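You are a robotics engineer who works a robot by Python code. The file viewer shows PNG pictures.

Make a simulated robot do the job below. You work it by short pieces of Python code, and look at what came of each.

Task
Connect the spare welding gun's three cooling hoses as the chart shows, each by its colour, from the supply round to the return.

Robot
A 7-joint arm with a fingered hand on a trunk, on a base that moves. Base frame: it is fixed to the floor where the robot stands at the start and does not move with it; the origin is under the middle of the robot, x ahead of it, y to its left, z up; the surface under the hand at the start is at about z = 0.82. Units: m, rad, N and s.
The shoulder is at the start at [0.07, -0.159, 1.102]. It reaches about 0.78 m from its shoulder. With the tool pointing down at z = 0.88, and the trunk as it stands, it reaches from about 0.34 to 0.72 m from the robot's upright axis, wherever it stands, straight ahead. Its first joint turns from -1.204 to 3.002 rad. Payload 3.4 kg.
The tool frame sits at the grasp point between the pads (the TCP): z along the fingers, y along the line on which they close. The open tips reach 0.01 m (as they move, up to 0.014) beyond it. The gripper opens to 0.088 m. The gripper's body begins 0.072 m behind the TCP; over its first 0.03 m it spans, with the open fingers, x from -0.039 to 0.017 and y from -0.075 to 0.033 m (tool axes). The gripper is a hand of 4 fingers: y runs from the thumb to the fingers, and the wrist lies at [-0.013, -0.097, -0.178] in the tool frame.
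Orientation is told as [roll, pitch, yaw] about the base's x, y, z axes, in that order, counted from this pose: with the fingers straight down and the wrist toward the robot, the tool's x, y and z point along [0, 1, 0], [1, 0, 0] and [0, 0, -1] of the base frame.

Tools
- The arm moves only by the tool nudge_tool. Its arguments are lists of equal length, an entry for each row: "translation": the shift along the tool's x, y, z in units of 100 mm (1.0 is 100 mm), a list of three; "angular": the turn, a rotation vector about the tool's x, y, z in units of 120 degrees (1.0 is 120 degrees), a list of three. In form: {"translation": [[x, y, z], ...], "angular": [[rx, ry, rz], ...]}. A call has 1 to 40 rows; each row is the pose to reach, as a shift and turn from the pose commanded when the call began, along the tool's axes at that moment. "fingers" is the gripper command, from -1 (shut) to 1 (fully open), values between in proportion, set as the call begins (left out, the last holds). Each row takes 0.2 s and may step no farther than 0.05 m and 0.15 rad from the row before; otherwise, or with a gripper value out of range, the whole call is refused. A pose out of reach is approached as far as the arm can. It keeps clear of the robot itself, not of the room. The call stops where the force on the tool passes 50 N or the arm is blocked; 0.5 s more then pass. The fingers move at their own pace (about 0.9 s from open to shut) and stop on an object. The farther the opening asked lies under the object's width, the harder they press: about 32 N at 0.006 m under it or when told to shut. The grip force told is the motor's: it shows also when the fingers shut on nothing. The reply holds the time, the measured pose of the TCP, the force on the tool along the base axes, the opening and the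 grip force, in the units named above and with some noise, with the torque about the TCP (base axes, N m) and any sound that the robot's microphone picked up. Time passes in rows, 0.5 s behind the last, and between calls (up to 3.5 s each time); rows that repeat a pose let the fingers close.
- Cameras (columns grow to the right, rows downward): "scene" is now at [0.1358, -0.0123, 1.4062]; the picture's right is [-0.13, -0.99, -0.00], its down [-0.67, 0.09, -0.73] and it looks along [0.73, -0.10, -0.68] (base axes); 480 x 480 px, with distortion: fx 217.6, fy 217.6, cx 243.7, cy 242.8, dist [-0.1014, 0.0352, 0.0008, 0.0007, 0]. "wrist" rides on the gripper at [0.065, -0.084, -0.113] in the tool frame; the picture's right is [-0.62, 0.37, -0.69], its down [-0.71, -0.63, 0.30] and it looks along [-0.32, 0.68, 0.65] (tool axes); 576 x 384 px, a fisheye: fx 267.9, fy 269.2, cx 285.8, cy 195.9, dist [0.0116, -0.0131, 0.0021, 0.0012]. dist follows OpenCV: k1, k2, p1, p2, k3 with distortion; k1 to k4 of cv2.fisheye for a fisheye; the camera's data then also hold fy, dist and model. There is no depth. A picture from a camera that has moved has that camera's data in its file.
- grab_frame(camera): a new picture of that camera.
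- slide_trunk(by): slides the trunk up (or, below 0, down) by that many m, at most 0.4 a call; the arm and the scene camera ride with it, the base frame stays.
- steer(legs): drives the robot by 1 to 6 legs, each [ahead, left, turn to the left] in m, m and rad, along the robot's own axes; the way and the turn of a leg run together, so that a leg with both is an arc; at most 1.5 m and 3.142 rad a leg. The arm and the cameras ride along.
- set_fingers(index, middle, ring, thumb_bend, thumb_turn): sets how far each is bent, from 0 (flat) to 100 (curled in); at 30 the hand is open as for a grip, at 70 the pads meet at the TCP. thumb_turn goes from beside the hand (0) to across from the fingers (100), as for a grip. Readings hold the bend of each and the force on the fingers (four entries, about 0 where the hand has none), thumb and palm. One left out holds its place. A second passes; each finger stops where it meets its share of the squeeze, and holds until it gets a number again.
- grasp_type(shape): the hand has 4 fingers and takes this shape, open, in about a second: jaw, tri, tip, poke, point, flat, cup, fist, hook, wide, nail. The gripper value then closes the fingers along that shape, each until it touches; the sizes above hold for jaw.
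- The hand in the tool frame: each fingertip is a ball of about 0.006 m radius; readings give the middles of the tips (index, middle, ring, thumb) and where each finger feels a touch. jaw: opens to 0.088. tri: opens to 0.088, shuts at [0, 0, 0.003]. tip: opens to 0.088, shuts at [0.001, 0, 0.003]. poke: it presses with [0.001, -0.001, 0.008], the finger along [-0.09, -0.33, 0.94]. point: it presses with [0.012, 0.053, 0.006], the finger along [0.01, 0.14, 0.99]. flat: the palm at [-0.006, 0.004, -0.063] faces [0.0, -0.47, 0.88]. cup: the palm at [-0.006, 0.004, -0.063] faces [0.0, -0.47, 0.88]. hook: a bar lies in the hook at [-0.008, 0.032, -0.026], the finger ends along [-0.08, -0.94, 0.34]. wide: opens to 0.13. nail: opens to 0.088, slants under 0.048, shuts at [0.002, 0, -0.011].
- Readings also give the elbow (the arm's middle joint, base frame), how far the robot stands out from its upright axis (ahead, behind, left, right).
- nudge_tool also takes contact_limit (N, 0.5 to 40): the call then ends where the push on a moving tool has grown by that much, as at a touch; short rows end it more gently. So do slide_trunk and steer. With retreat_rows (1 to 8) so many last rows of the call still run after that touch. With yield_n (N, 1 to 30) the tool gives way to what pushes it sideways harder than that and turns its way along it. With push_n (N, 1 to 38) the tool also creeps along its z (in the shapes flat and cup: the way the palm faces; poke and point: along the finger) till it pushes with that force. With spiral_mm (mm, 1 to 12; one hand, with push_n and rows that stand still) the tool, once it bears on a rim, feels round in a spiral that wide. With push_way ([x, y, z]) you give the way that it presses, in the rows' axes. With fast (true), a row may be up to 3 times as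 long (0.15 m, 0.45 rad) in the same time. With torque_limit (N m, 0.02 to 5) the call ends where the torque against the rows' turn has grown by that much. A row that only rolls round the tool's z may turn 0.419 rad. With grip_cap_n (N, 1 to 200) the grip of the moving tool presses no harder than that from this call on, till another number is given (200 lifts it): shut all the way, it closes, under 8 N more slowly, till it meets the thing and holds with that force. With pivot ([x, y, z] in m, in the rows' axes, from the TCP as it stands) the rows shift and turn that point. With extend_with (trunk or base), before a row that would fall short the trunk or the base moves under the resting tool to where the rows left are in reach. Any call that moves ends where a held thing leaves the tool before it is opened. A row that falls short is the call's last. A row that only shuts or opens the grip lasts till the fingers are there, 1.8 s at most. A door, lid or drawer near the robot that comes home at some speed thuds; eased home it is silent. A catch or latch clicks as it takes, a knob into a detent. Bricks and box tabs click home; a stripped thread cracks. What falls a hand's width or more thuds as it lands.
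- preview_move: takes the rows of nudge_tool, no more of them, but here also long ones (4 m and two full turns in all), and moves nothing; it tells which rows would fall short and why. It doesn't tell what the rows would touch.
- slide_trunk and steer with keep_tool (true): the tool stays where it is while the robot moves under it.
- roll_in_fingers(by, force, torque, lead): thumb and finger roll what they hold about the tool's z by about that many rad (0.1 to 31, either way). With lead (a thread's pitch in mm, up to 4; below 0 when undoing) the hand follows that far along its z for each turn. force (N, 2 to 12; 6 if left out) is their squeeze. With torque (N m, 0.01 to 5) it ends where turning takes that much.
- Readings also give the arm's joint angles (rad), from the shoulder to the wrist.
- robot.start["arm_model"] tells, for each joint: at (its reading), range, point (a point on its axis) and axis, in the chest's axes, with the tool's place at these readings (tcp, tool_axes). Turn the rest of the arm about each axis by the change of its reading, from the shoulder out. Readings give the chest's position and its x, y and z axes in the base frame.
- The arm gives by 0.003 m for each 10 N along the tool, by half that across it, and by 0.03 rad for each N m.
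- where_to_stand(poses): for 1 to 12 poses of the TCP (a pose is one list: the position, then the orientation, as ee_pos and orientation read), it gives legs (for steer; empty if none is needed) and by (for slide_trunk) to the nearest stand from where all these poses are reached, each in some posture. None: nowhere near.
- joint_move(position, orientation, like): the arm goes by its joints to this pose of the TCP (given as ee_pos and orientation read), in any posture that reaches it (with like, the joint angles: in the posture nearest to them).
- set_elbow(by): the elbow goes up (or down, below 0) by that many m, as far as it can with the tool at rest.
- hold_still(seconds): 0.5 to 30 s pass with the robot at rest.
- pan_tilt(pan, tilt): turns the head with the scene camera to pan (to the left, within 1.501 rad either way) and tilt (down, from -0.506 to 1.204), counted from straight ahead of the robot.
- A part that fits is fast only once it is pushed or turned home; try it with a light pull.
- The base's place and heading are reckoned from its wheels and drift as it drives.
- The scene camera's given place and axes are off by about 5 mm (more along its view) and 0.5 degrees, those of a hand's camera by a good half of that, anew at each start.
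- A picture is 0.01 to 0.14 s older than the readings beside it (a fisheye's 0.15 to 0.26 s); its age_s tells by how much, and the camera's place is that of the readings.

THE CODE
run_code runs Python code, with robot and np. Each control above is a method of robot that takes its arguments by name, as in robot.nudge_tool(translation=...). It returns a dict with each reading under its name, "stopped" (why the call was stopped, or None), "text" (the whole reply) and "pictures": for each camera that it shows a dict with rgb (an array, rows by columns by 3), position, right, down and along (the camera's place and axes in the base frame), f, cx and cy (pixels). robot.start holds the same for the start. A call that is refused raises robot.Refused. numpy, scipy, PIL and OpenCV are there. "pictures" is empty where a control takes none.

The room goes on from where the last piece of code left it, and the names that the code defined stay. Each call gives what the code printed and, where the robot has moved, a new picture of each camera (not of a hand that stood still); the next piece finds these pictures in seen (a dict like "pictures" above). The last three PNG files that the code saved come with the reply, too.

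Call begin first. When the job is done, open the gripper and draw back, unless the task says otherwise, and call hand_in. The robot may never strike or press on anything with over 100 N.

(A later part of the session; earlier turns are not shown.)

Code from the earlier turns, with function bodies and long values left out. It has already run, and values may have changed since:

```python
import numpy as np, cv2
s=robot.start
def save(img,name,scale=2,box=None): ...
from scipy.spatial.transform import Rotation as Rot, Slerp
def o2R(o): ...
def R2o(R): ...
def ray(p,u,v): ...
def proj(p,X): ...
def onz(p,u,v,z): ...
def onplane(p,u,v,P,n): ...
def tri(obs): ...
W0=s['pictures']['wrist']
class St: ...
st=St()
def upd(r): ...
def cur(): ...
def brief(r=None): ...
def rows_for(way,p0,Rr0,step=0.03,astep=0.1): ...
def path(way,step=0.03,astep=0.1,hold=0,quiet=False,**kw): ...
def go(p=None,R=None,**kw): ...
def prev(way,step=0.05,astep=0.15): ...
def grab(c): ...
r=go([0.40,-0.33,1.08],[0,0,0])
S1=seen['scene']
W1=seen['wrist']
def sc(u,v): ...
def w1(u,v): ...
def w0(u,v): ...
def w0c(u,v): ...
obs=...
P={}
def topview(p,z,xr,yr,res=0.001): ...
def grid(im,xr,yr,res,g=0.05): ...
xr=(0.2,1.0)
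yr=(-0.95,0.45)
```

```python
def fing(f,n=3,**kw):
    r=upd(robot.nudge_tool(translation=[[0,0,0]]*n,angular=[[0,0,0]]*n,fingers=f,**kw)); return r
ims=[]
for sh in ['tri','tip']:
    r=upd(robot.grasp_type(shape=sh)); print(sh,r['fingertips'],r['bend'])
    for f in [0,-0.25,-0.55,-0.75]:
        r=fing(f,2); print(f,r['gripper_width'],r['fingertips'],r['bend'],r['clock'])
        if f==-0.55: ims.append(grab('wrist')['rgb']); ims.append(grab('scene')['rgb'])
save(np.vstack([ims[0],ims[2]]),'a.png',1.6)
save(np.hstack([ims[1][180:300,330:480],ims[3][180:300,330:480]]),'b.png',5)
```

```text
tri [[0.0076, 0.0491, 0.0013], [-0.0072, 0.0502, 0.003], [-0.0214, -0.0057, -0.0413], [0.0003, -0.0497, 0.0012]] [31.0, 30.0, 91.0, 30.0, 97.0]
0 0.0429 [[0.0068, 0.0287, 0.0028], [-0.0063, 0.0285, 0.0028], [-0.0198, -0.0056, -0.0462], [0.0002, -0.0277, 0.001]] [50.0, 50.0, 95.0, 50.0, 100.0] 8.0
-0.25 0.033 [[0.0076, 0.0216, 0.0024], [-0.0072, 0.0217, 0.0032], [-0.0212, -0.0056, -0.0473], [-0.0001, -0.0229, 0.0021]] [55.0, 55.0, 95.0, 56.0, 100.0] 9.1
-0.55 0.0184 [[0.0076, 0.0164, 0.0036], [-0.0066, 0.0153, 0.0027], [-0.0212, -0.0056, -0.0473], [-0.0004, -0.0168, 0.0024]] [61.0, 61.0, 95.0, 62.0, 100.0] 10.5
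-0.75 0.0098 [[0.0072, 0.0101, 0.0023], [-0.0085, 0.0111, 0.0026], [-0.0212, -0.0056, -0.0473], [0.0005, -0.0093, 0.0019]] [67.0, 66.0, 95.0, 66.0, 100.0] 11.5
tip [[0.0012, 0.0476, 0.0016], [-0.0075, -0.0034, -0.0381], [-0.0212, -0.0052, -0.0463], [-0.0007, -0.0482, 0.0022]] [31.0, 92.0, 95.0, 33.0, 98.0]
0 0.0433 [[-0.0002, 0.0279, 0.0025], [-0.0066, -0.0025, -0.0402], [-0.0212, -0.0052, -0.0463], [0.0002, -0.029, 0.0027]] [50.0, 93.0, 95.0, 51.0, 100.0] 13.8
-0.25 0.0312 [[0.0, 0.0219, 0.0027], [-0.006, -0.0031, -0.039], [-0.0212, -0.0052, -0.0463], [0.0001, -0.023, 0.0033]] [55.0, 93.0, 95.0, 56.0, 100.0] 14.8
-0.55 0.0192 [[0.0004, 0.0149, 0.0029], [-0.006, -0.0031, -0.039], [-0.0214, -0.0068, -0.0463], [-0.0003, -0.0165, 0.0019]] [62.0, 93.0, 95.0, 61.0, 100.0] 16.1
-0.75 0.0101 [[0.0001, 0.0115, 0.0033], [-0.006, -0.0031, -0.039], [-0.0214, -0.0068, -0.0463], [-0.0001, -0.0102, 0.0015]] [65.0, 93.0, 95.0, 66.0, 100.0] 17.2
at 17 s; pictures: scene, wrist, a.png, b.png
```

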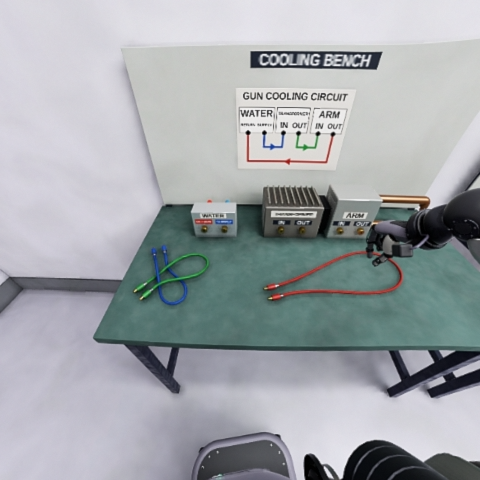

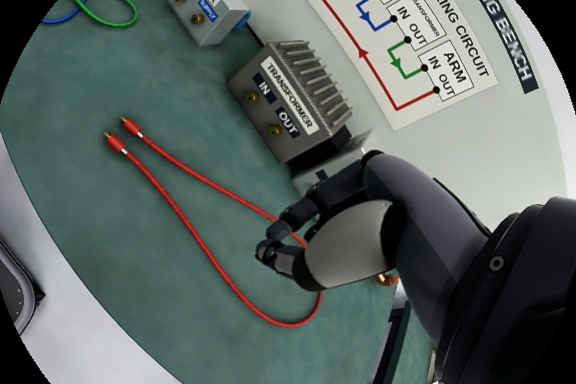

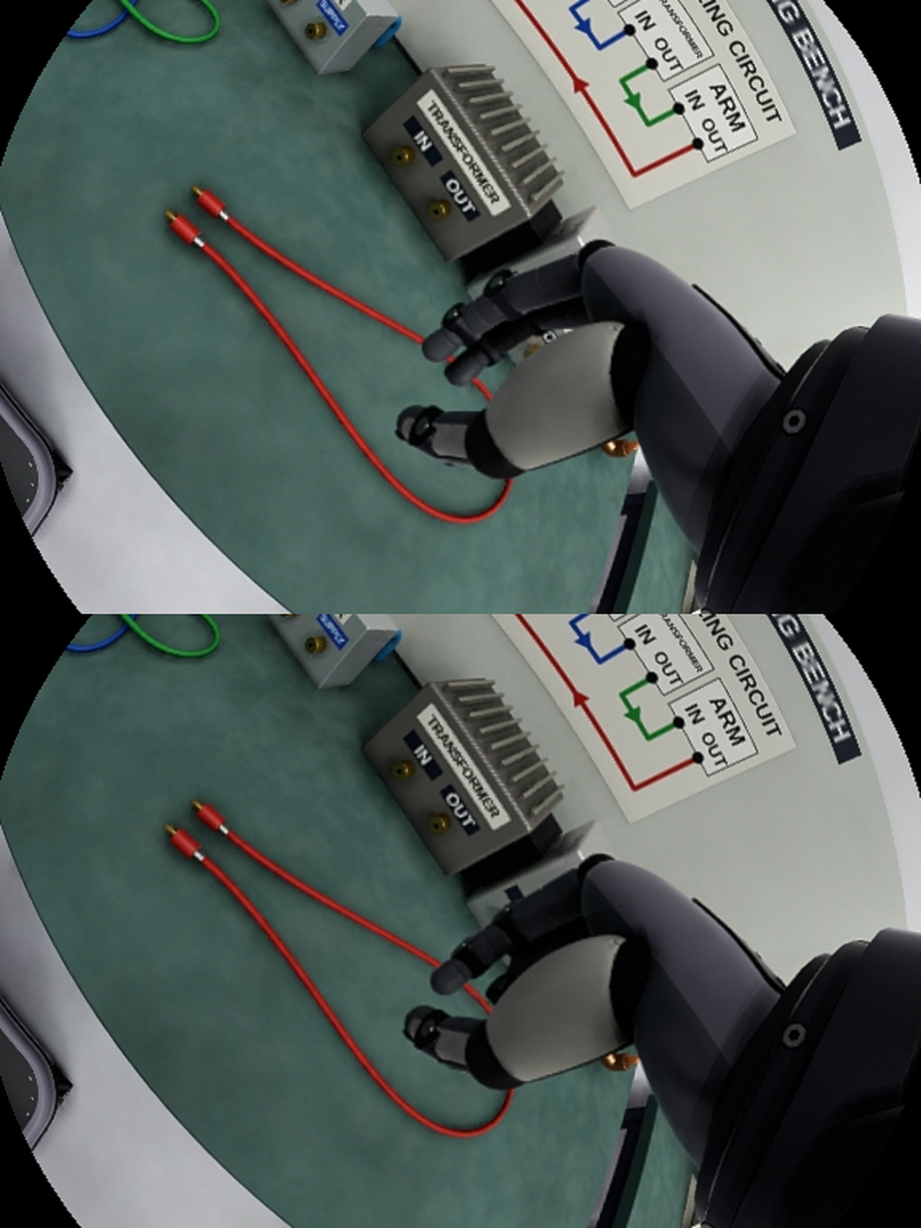

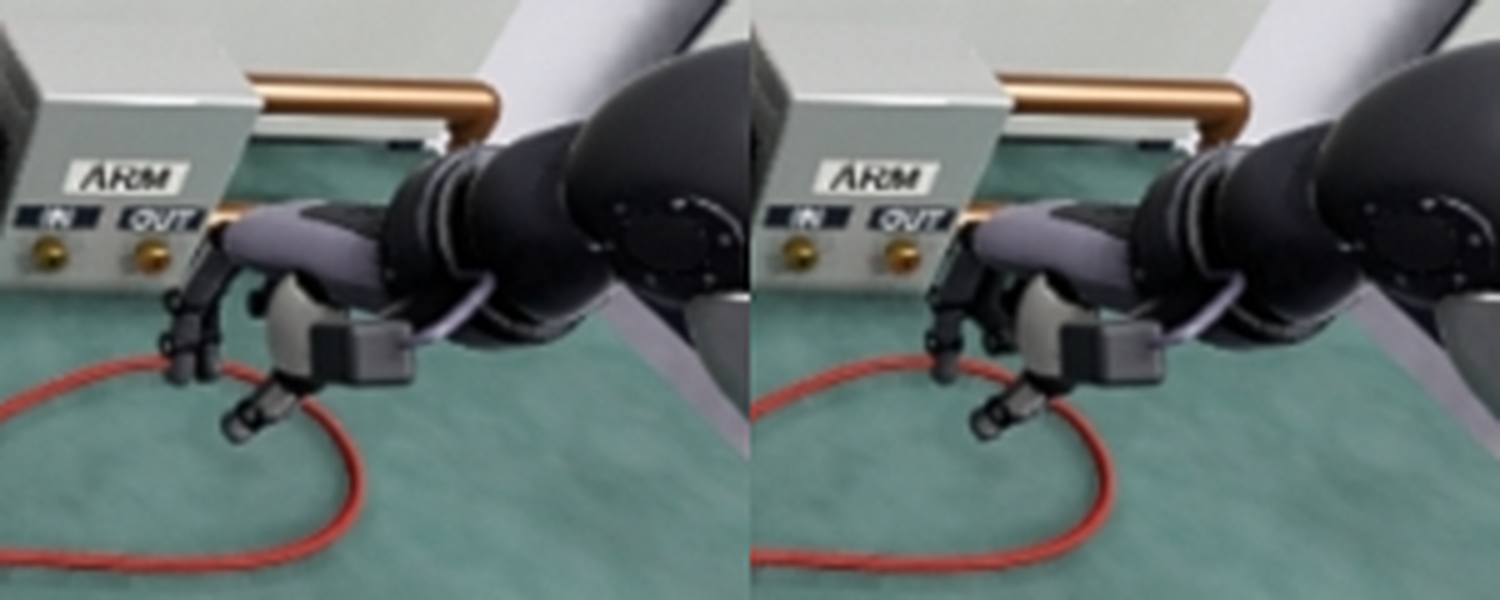

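```python
from scipy.optimize import least_squares
AM=s['arm_model']; Q0=np.array(AM['at']); RNG=np.array(AM['range']); PT=np.array(AM['point']); AX=np.array(AM['axis']); AX/=np.linalg.norm(AX,axis=1)[:,None]
TCP0=np.array(AM['tcp']); TA0=np.array(AM['tool_axes']).T
def rodr(a,t):
    K=np.array([[0,-a[2],a[1]],[a[2],0,-a[0]],[-a[1],a[0],0]]); return np.eye(3)+np.sin(t)*K+(1-np.cos(t))*K@K
def fk(q,full=False):
    R=np.eye(3); t=np.zeros(3); js=[]
    for i in range(7):
        js.append(R@PT[i]+t)
        Ri=rodr(AX[i],q[i]-Q0[i]); t=t+R@(PT[i]-Ri@PT[i]); R=R@Ri
    if full: return R@TCP0+t,R@TA0,np.array(js)
    return R@TCP0+t,R@TA0
def ik(p,R,q0,w=0.01):
    mid=RNG.mean(1); half=(RNG[:,1]-RNG[:,0])/2
    def f(q):
        a,B=fk(q); return np.r_[(a-p)*10,Rot.from_matrix(B@R.T).as_rotvec(),w*((q-mid)/half)**3]
    o=least_squares(f,np.clip(q0,RNG[:,0]+.01,RNG[:,1]-.01),bounds=(RNG[:,0],RNG[:,1]),max_nfev=60)
    e=np.linalg.norm(o.fun[:6]); q=o.x
    return q,e,np.minimum(q-RNG[:,0],RNG[:,1]-q).min()
def Rplug(psi,alpha,rho=0.,pitch=0.):
    # plug heading psi, hand leaned back by alpha, rolled by rho about the plug axis (rho>0: wrist goes up over the plug)
    n=np.array([np.cos(psi),np.sin(psi),0]); up=np.array([0,0,1.]); rt=np.cross(n,up)
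    R=np.stack([n*np.cos(alpha)+up*np.sin(alpha),rt,n*np.sin(alpha)-up*np.cos(alpha)],1)
    return rodr(rt,pitch)@rodr(n,rho)@R
print(np.linalg.det(Rplug(0,.4,.3)),Rplug(0,.44,.4)@np.array([.065,-.084,-.113]),Rplug(0,.44,.4)@np.array([-.013,-.097,-.178]))
print(fk(st.r['joint angles']),st.r['ee_pos'],st.r['chest position'])
for zc in [1.10,1.2]:
  for rho in [0,0.35]:
    print('zc',zc,'rho',rho)
    for x in [0.5,0.6,0.7]:
        out=[]
        for y in [0.1,-0.05,-0.2,-0.35,-0.5]:
            q,e,m=ik(np.array([x,y,0.865-zc]),Rplug(0,.44,rho),Q0)
            out.append('%5.2f/%4.2f(j6 %4.2f)'%(e,m,q[5]))
        print(x,out)
```

```text
1.0 [0.0107 0.0268 0.1524] [-0.0876  0.0288  0.181 ]
(array([ 0.3983, -0.3261, -0.0185]), array([[-0.0027,  1.    ,  0.0001],
       [ 1.    ,  0.0027, -0.0008],
       [-0.0008,  0.0001, -1.    ]])) [0.3993, -0.3289, 1.0827] [-0.0014, -0.0012, 1.1025]
zc 1.1 rho 0
0.5 [' 0.00/0.13(j6 1.73)', ' 0.00/0.49(j6 1.44)', ' 0.00/0.51(j6 1.37)', ' 0.00/0.55(j6 1.34)', ' 0.00/0.86(j6 1.14)']
0.6 [' 0.03/0.00(j6 1.74)', ' 0.00/0.45(j6 1.45)', ' 0.00/0.68(j6 1.32)', ' 0.00/0.83(j6 1.17)', ' 0.00/1.06(j6 0.95)']
0.7 [' 0.37/0.00(j6 1.27)', ' 0.05/0.15(j6 1.37)', ' 0.00/0.61(j6 1.25)', ' 0.00/0.66(j6 1.06)', ' 0.16/0.17(j6 0.71)']
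zc 1.1 rho 0.35
0.5 [' 0.00/0.37(j6 1.43)', ' 0.00/0.60(j6 1.22)', ' 0.00/0.47(j6 1.22)', ' 0.00/0.62(j6 1.22)', ' 0.00/0.97(j6 1.03)']
0.6 [' 0.00/0.26(j6 1.45)', ' 0.00/0.69(j6 1.22)', ' 0.00/0.88(j6 1.12)', ' 0.00/0.96(j6 1.04)', ' 0.00/0.86(j6 0.94)']
0.7 [' 0.23/0.02(j6 1.16)', ' 0.00/0.41(j6 1.27)', ' 0.00/0.79(j6 1.12)', ' 0.00/0.48(j6 1.04)', ' 0.28/0.16(j6 0.71)']
zc 1.2 rho 0
0.5 [' 0.00/0.12(j6 1.72)', ' 0.00/0.46(j6 1.43)', ' 0.00/0.67(j6 1.20)', ' 0.00/0.71(j6 1.18)', ' 0.00/1.02(j6 0.88)']
0.6 [' 0.12/0.00(j6 1.52)', ' 0.00/0.43(j6 1.42)', ' 0.00/0.75(j6 1.25)', ' 0.00/0.97(j6 1.03)', ' 0.00/0.89(j6 0.74)']
0.7 [' 0.50/0.00(j6 1.02)', ' 0.17/0.17(j6 1.14)', ' 0.00/0.22(j6 1.11)', ' 0.03/0.17(j6 0.86)', ' 0.34/0.16(j6 0.47)']
zc 1.2 rho 0.35
0.5 [' 0.00/0.35(j6 1.41)', ' 0.00/0.70(j6 1.14)', ' 0.00/0.60(j6 1.00)', ' 0.00/0.75(j6 0.94)', ' 0.00/1.18(j6 0.71)']
0.6 [' 0.00/0.19(j6 1.36)', ' 0.00/0.64(j6 1.14)', ' 0.00/1.00(j6 1.01)', ' 0.00/1.18(j6 0.83)', ' 0.00/0.62(j6 0.73)']
0.7 [' 0.34/0.05(j6 0.93)', ' 0.05/0.17(j6 1.05)', ' 0.00/0.53(j6 0.99)', ' 0.06/0.17(j6 0.79)', ' 0.43/0.16(j6 0.45)']
at 17 s; pictures: none, as the robot has not moved
```

```python
r=upd(robot.grasp_type(shape='tri'))
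r=upd(robot.pan_tilt(pan=0.0,tilt=1.2)); A=grab('scene')
r=upd(robot.pan_tilt(pan=1.1,tilt=1.0)); B=grab('scene')
save(np.hstack([A['rgb'],B['rgb']]),'a.png',1.6)
print(A['position'])
def camtool(p,r):
    R=o2R(r['orientation']); return R.T@(p['position']-r['ee_pos']), R.T@np.stack([p['right'],p['down'],p['along']],1)
for i in range(3):
    r=robot.grab_frame(camera='wrist'); print(r.keys() if i==0 else ''); 
    p=r['pictures']['wrist']; print(p['position'],p['along'],r.get('ee_pos'),r.get('orientation'))
print(camtool(W0,s))
```

```text
[ 0.1072 -0.0025  1.3734]
dict_keys(['stopped', 'text', 'taken', 'pictures'])
[ 0.3147 -0.265   1.1967] [ 0.6832 -0.3227 -0.6551] None None

[ 0.3147 -0.265   1.1967] [ 0.6832 -0.3227 -0.6551] None None

[ 0.3147 -0.265   1.1967] [ 0.6832 -0.3227 -0.6551] None None
(array([ 0.0664, -0.0839, -0.1156]), array([[-0.6204, -0.7144, -0.3236],
       [ 0.3677, -0.6294,  0.6846],
       [-0.6927,  0.3059,  0.6531]]))
at 22 s; pictures: scene, wrist, a.png
```

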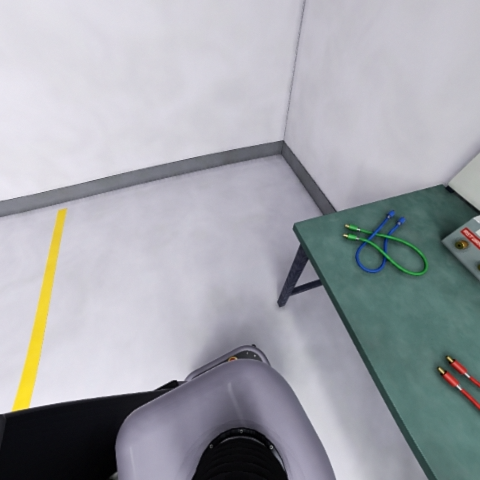

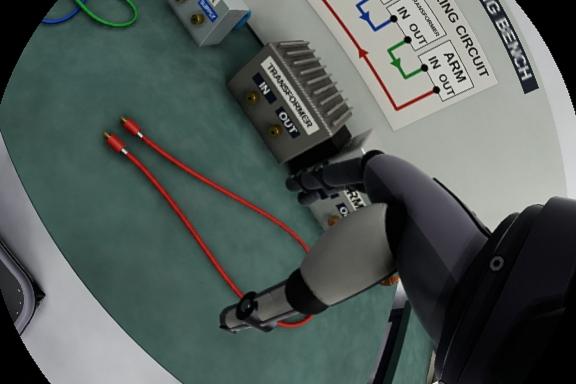

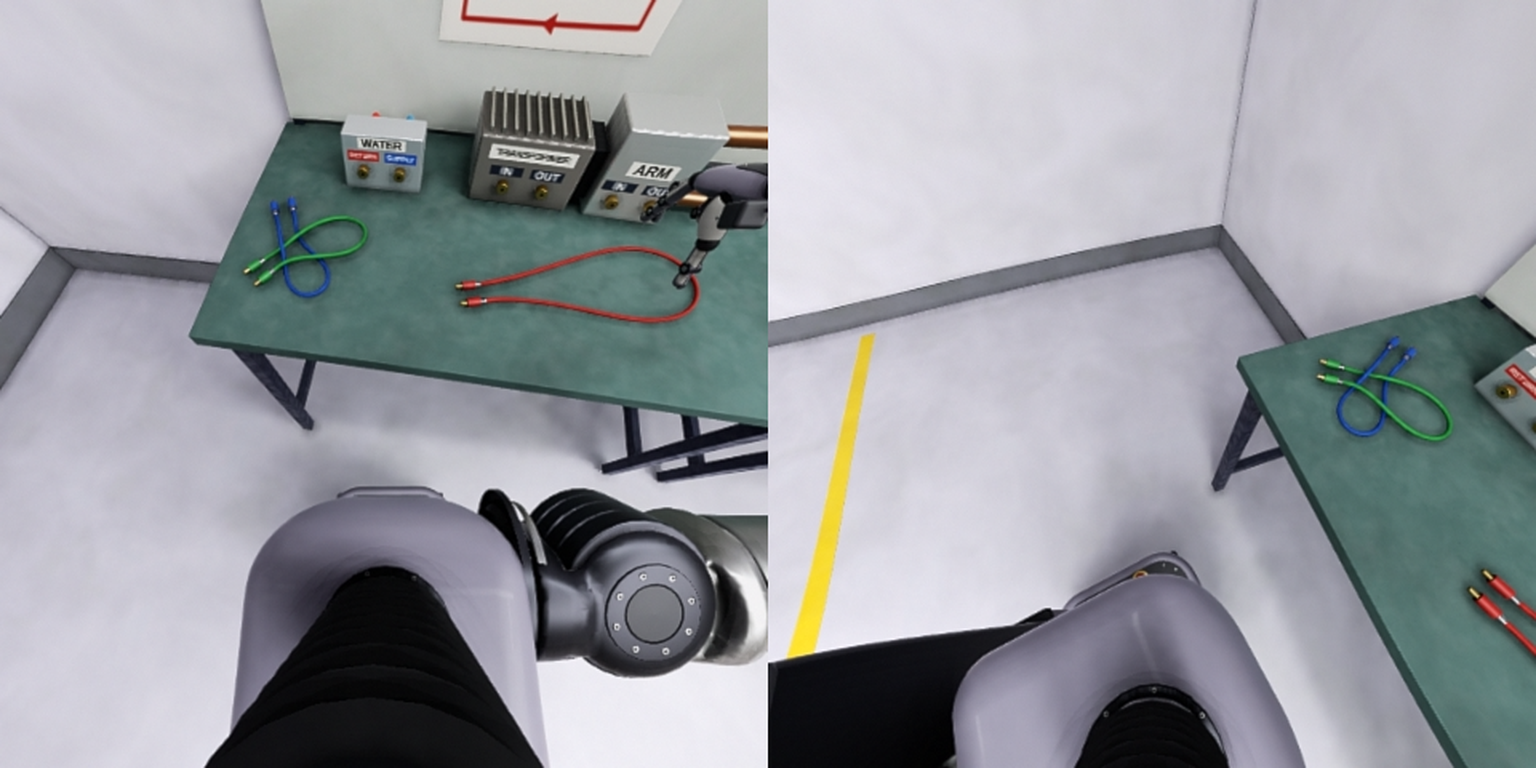

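```python
print('leg',onz(A,310/1.6,429/1.6,0),onz(B,(1216-768)/1.6,490/1.6,0), 'right legs',onz(A,605/1.6,472/1.6,0))
print('edge',onz(A,190/1.6,337/1.6,0.82),onz(A,767/1.6,418/1.6,0.82))
r=upd(robot.pan_tilt(pan=-0.1,tilt=0.85))
r=upd(robot.steer(legs=[[0,0,-0.155],[0.115,0.33,0]])); brief(r); print(r['robot x, y, heading'])
```

```text
leg [0.4661 0.3252 0.    ] [0.4749 0.3186 0.    ] right legs [ 0.2814 -0.8627  0.    ]
edge [0.4281 0.3741 0.82  ] [ 0.2658 -0.6688  0.82  ]
t 29.2 pos [0.5108, -0.0766, 1.0826] ori [0.002, 0.0, -0.154] F [0.9, 0.5, -0.5] T [-0.02, 0.02, 0.02] w 0.0806 gf 0.0 stop None
[0.1692, 0.3152, -0.161]
at 29 s; pictures: scene, wrist
```

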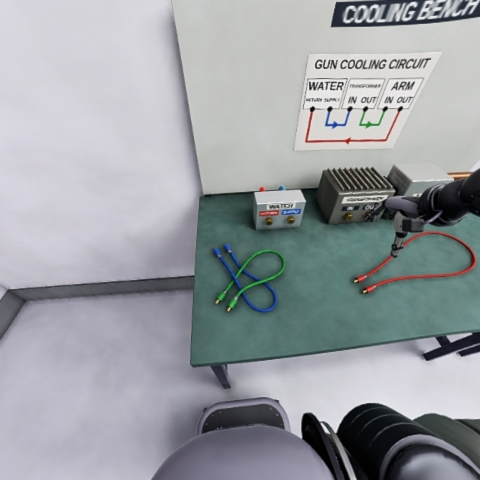

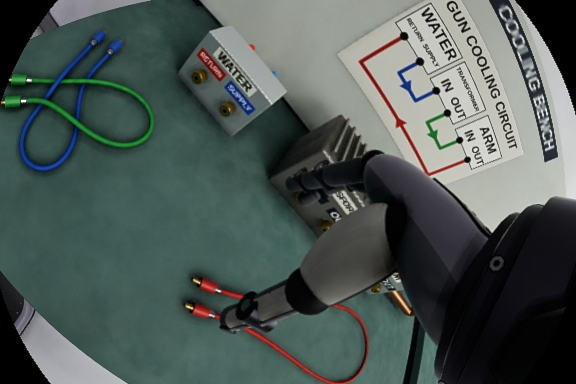

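```python
PSI=-0.16
nB=np.array([np.cos(PSI),np.sin(PSI),0]); lB=np.array([-np.sin(PSI),np.cos(PSI),0]); UP=np.array([0,0,1.])
def bp(d,l,z): return d*nB+l*lB+z*UP
def tob(X): X=np.asarray(X); return np.array([X@nB,X@lB,X[2]])
V=[]
def shot():
    r=upd(robot.hold_still(seconds=0.5))
    p=dict(grab('wrist')); p['ee']=np.array(r['ee_pos']); p['ori']=np.array(r['orientation']); p['q']=r['joint angles']; p['tips']=np.array(r['fingertips']); V.append(p); return p
fing(-0.25,1)
for d,l,z,psi,al,rho in [(0.66,0.14,1.0,1.2,0.0,0),(0.70,0.16,0.95,0.7,0.1,0),(0.70,0.14,0.93,-0.16,0.44,0.3)]:
    r=go(bp(d,l,z),Rplug(psi,al,rho)); p=shot(); print(r['joint angles'],r['elbow'],camtool(p,st.r)[0])
    save(p,'v%d.png'%len(V),2.5)
```

```text
t 35.0 pos [0.6753, 0.032, 0.9988] ori [-0.001, 0.004, -0.373] F [0.0, 0.1, 0.2] T [0.04, 0.01, 0.01] w 0.0321 gf 0.1 stop None
   > joints allow a turn about the tool's z of: [2.443, -0.698]
[1.747, 1.033, 1.595, 1.876, 1.148, 1.4, -2.063] [0.3393, -0.1079, 1.1321] [ 0.0645 -0.0845 -0.1124]
t 37.6 pos [0.7164, 0.0458, 0.947] ori [0.1, -0.001, -0.865] F [0.3, -0.4, -0.5] T [-0.01, -0.02, 0.05] w 0.0321 gf 0.0 stop None
   > joints allow a turn about the tool's z of: [1.745, -1.222]
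[1.667, 0.815, 1.513, 1.709, 0.984, 1.511, -1.487] [0.3939, -0.0705, 1.1224] [ 0.063  -0.0845 -0.1154]
t 40.9 pos [0.7128, 0.0273, 0.9327] ori [0.443, 0.3, -1.733] F [0.8, -0.3, -0.8] T [0.02, 0.0, 0.0] w 0.0321 gf 0.0 stop None
   > joints allow a turn about the tool's z of: [3.84, -2.094]
[1.581, 0.826, 1.613, 1.677, 1.061, 1.663, -0.545] [0.3929, -0.0745, 1.0974] [ 0.064  -0.0856 -0.1138]
at 41 s; pictures: scene, wrist, v1.png, v2.png, v3.png
```

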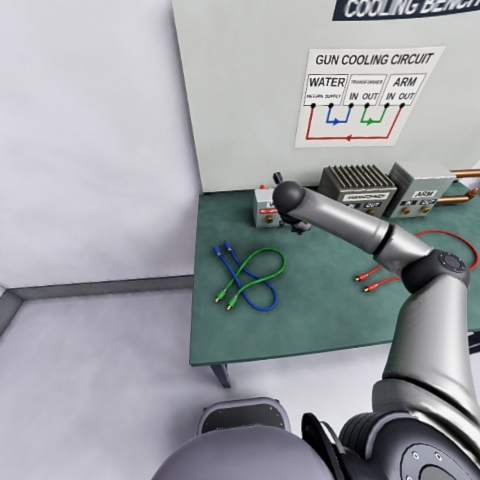

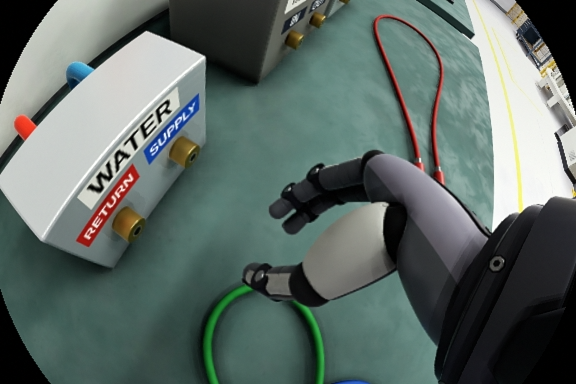

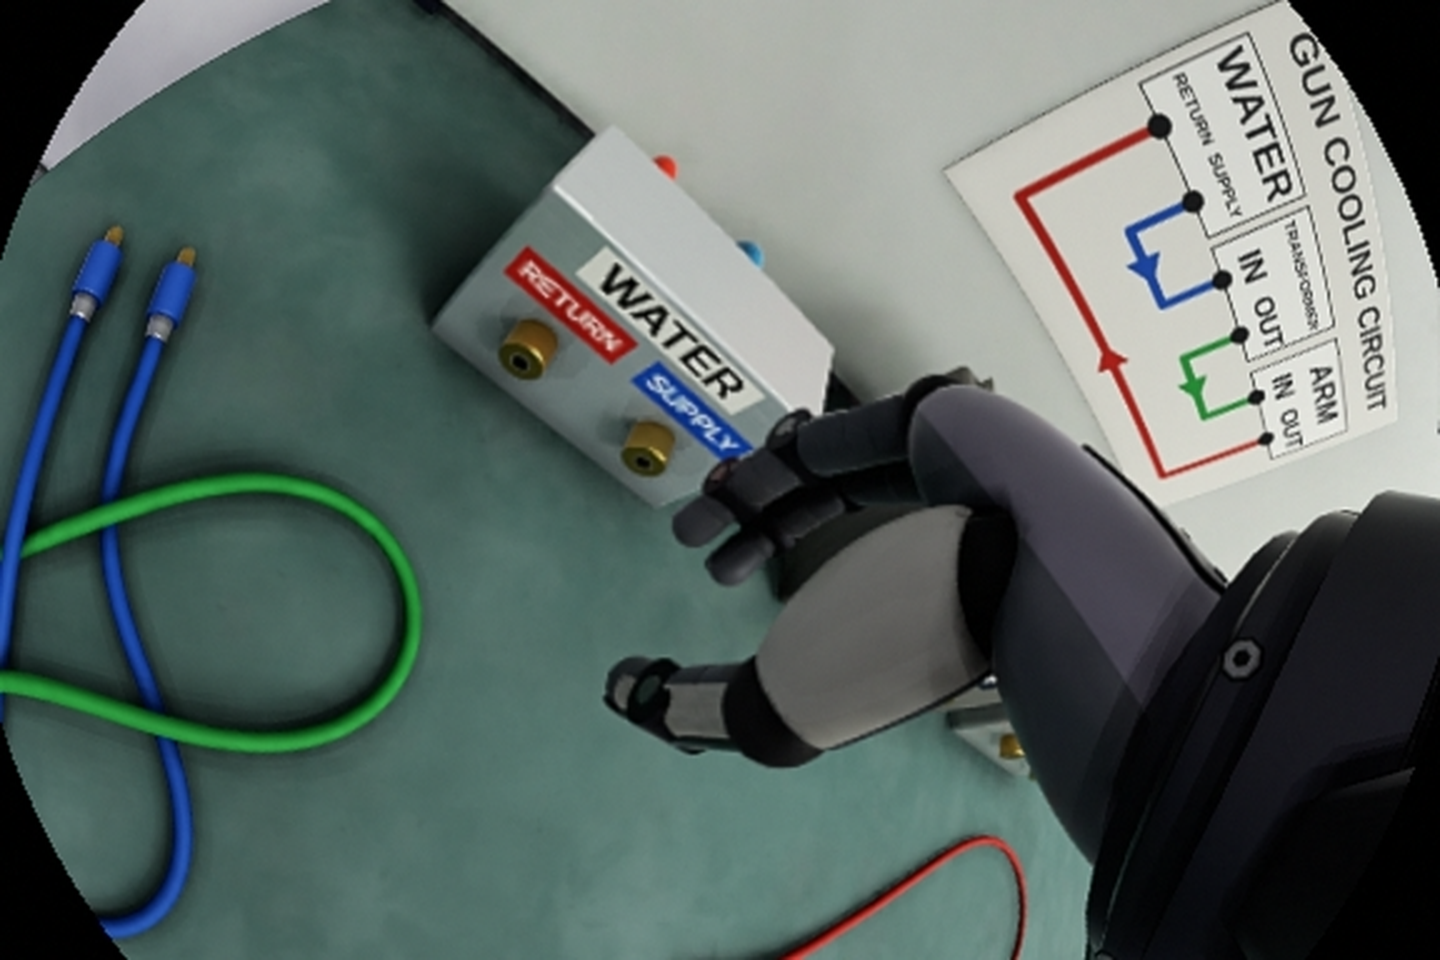

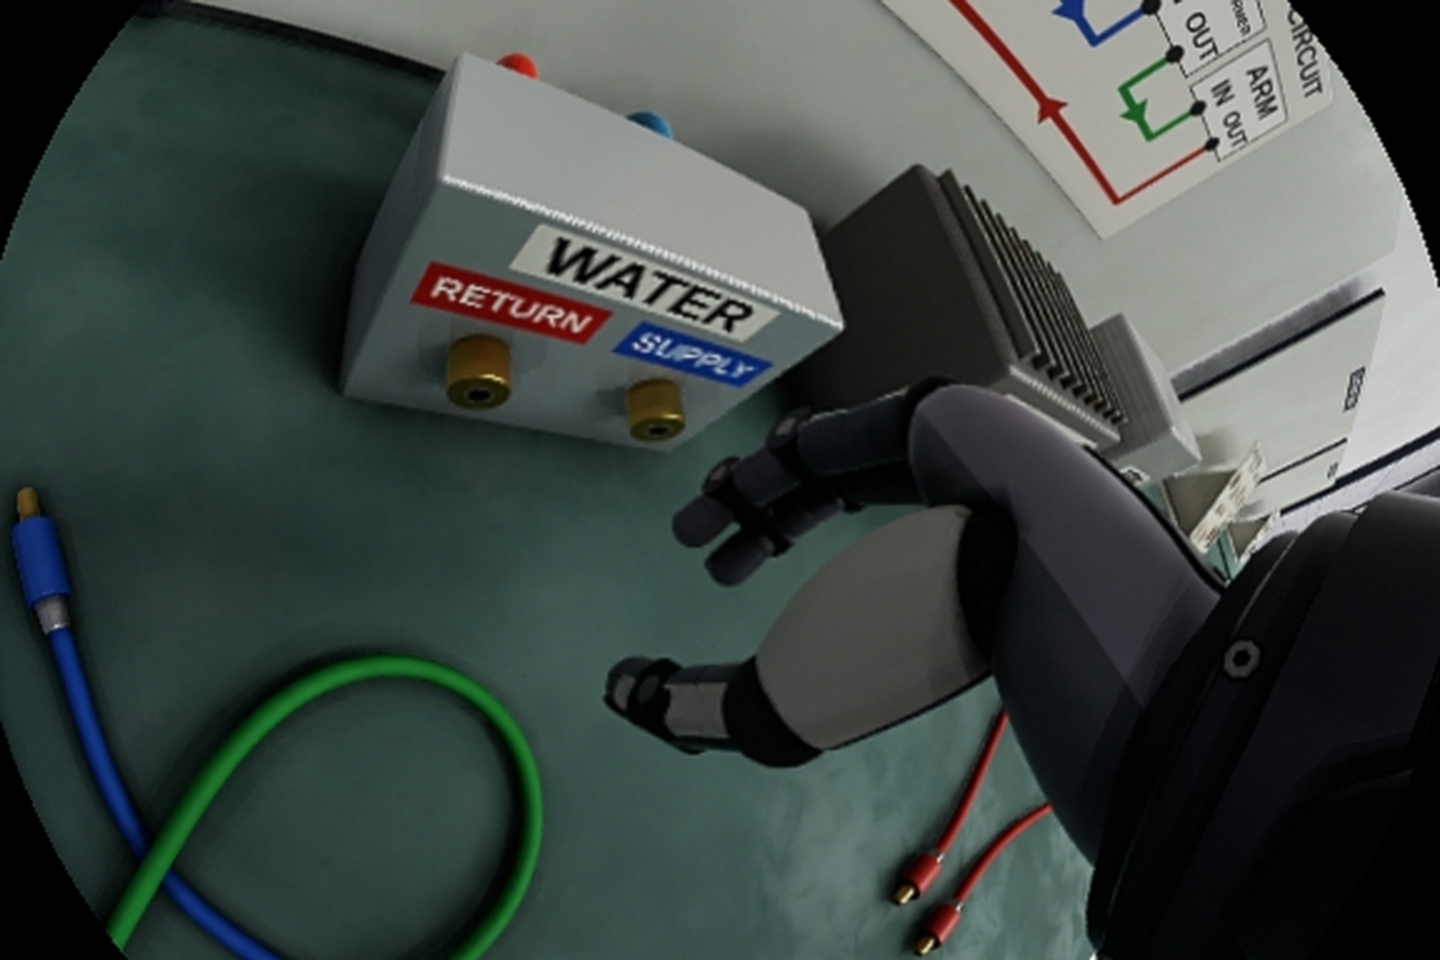

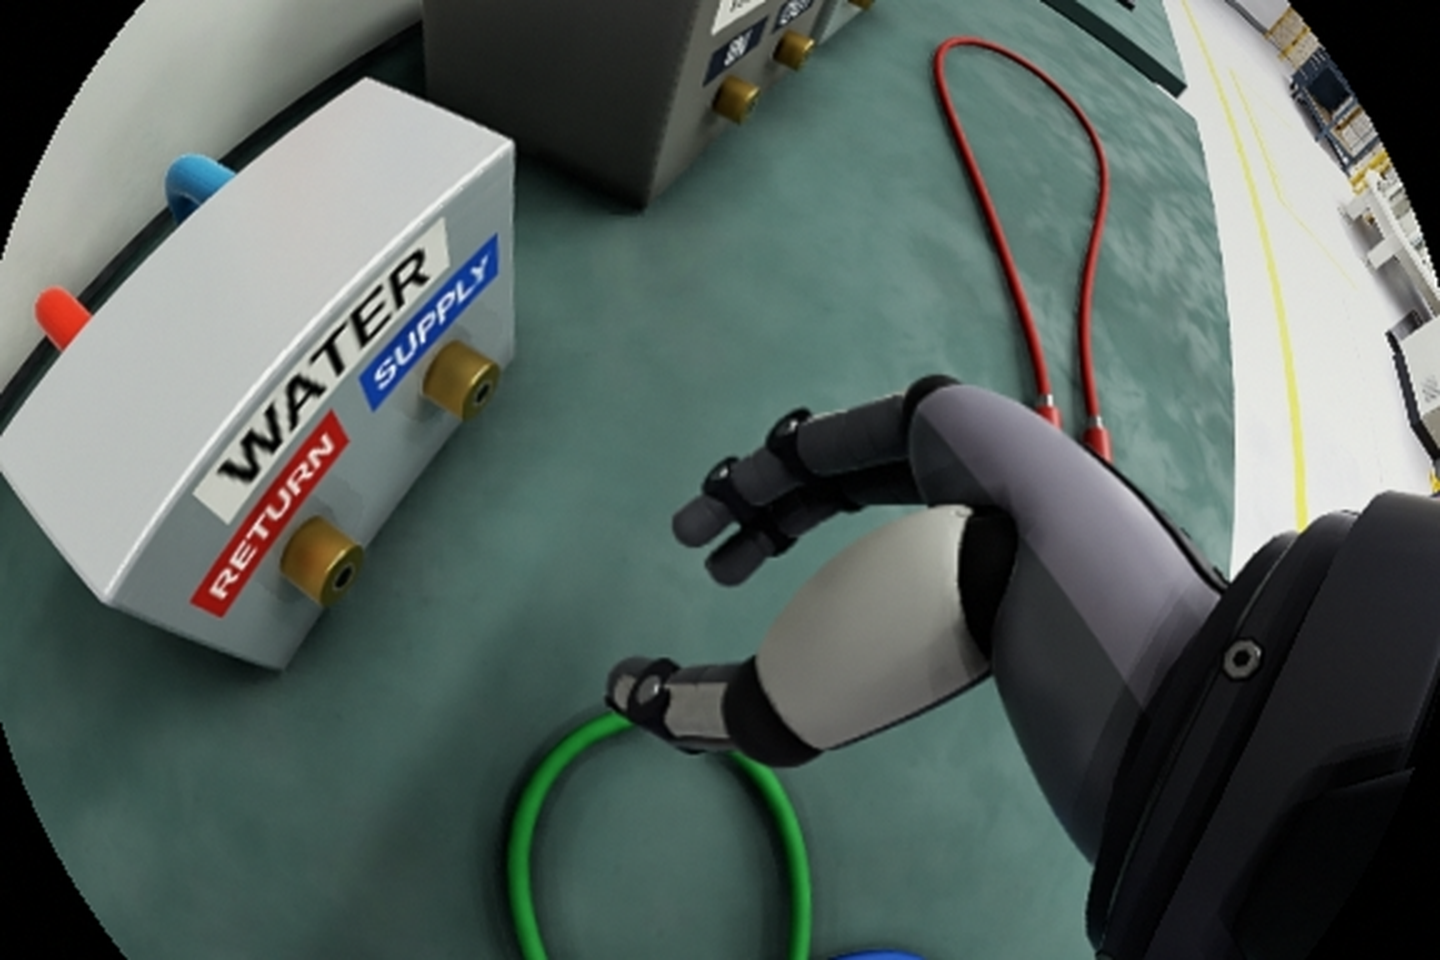

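```python
for d,l,z,psi,al,rho in [(0.70,0.10,0.89,0.2,0.75,0.0),(0.66,0.08,0.91,1.1,0.35,0.0),(0.68,0.22,0.93,0.3,0.2,0.6)]:
    r=go(bp(d,l,z),Rplug(psi,al,rho)); p=shot(); print(r['joint angles'],r['elbow'],camtool(p,st.r)[0],st.r['ee_pos'],bp(d,l,z))
    save(p,'v%d.png'%len(V),2.5)
```

```text
t 43.8 pos [0.7082, -0.014, 0.8877] ori [0.748, -0.005, -1.376] F [-0.1, -0.5, 0.0] T [0.0, -0.05, 0.03] w 0.0321 gf 0.1 stop None
   > joints allow a turn about the tool's z of: [5.061, -1.571]
[1.477, 1.077, 1.417, 1.953, 0.461, 1.299, -0.524] [0.3302, -0.1142, 1.0718] [ 0.0662 -0.0831 -0.1146] [0.7084, -0.014, 0.8878] [ 0.707  -0.0128  0.89  ]
t 46.9 pos [0.6625, -0.025, 0.9119] ori [0.356, 0.002, -0.472] F [0.3, -1.0, -0.8] T [0.01, 0.04, 0.03] w 0.0321 gf 0.1 stop None
   > joints allow a turn about the tool's z of: [5.934, -0.524]
[1.735, 1.328, 1.33, 1.901, 1.187, 0.848, -1.974] [0.2644, -0.1345, 1.1007] [ 0.0638 -0.0854 -0.1138] [0.6625, -0.0252, 0.9119] [ 0.6643 -0.0262  0.91  ]
t 50.0 pos [0.7065, 0.1065, 0.9279] ori [0.194, 0.592, -1.269] F [0.0, -0.3, -0.2] T [-0.04, 0.0, 0.04] w 0.0321 gf 0.0 stop None
   > joints allow a turn about the tool's z of: [1.222, -1.571]
[1.733, 0.742, 1.447, 1.496, 1.587, 1.435, -1.164] [0.4067, -0.0584, 1.1242] [ 0.0627 -0.0839 -0.1131] [0.7065, 0.1067, 0.9279] [0.7064 0.1089 0.93  ]
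at 50 s; pictures: scene, wrist, v4.png, v5.png, v6.png
```

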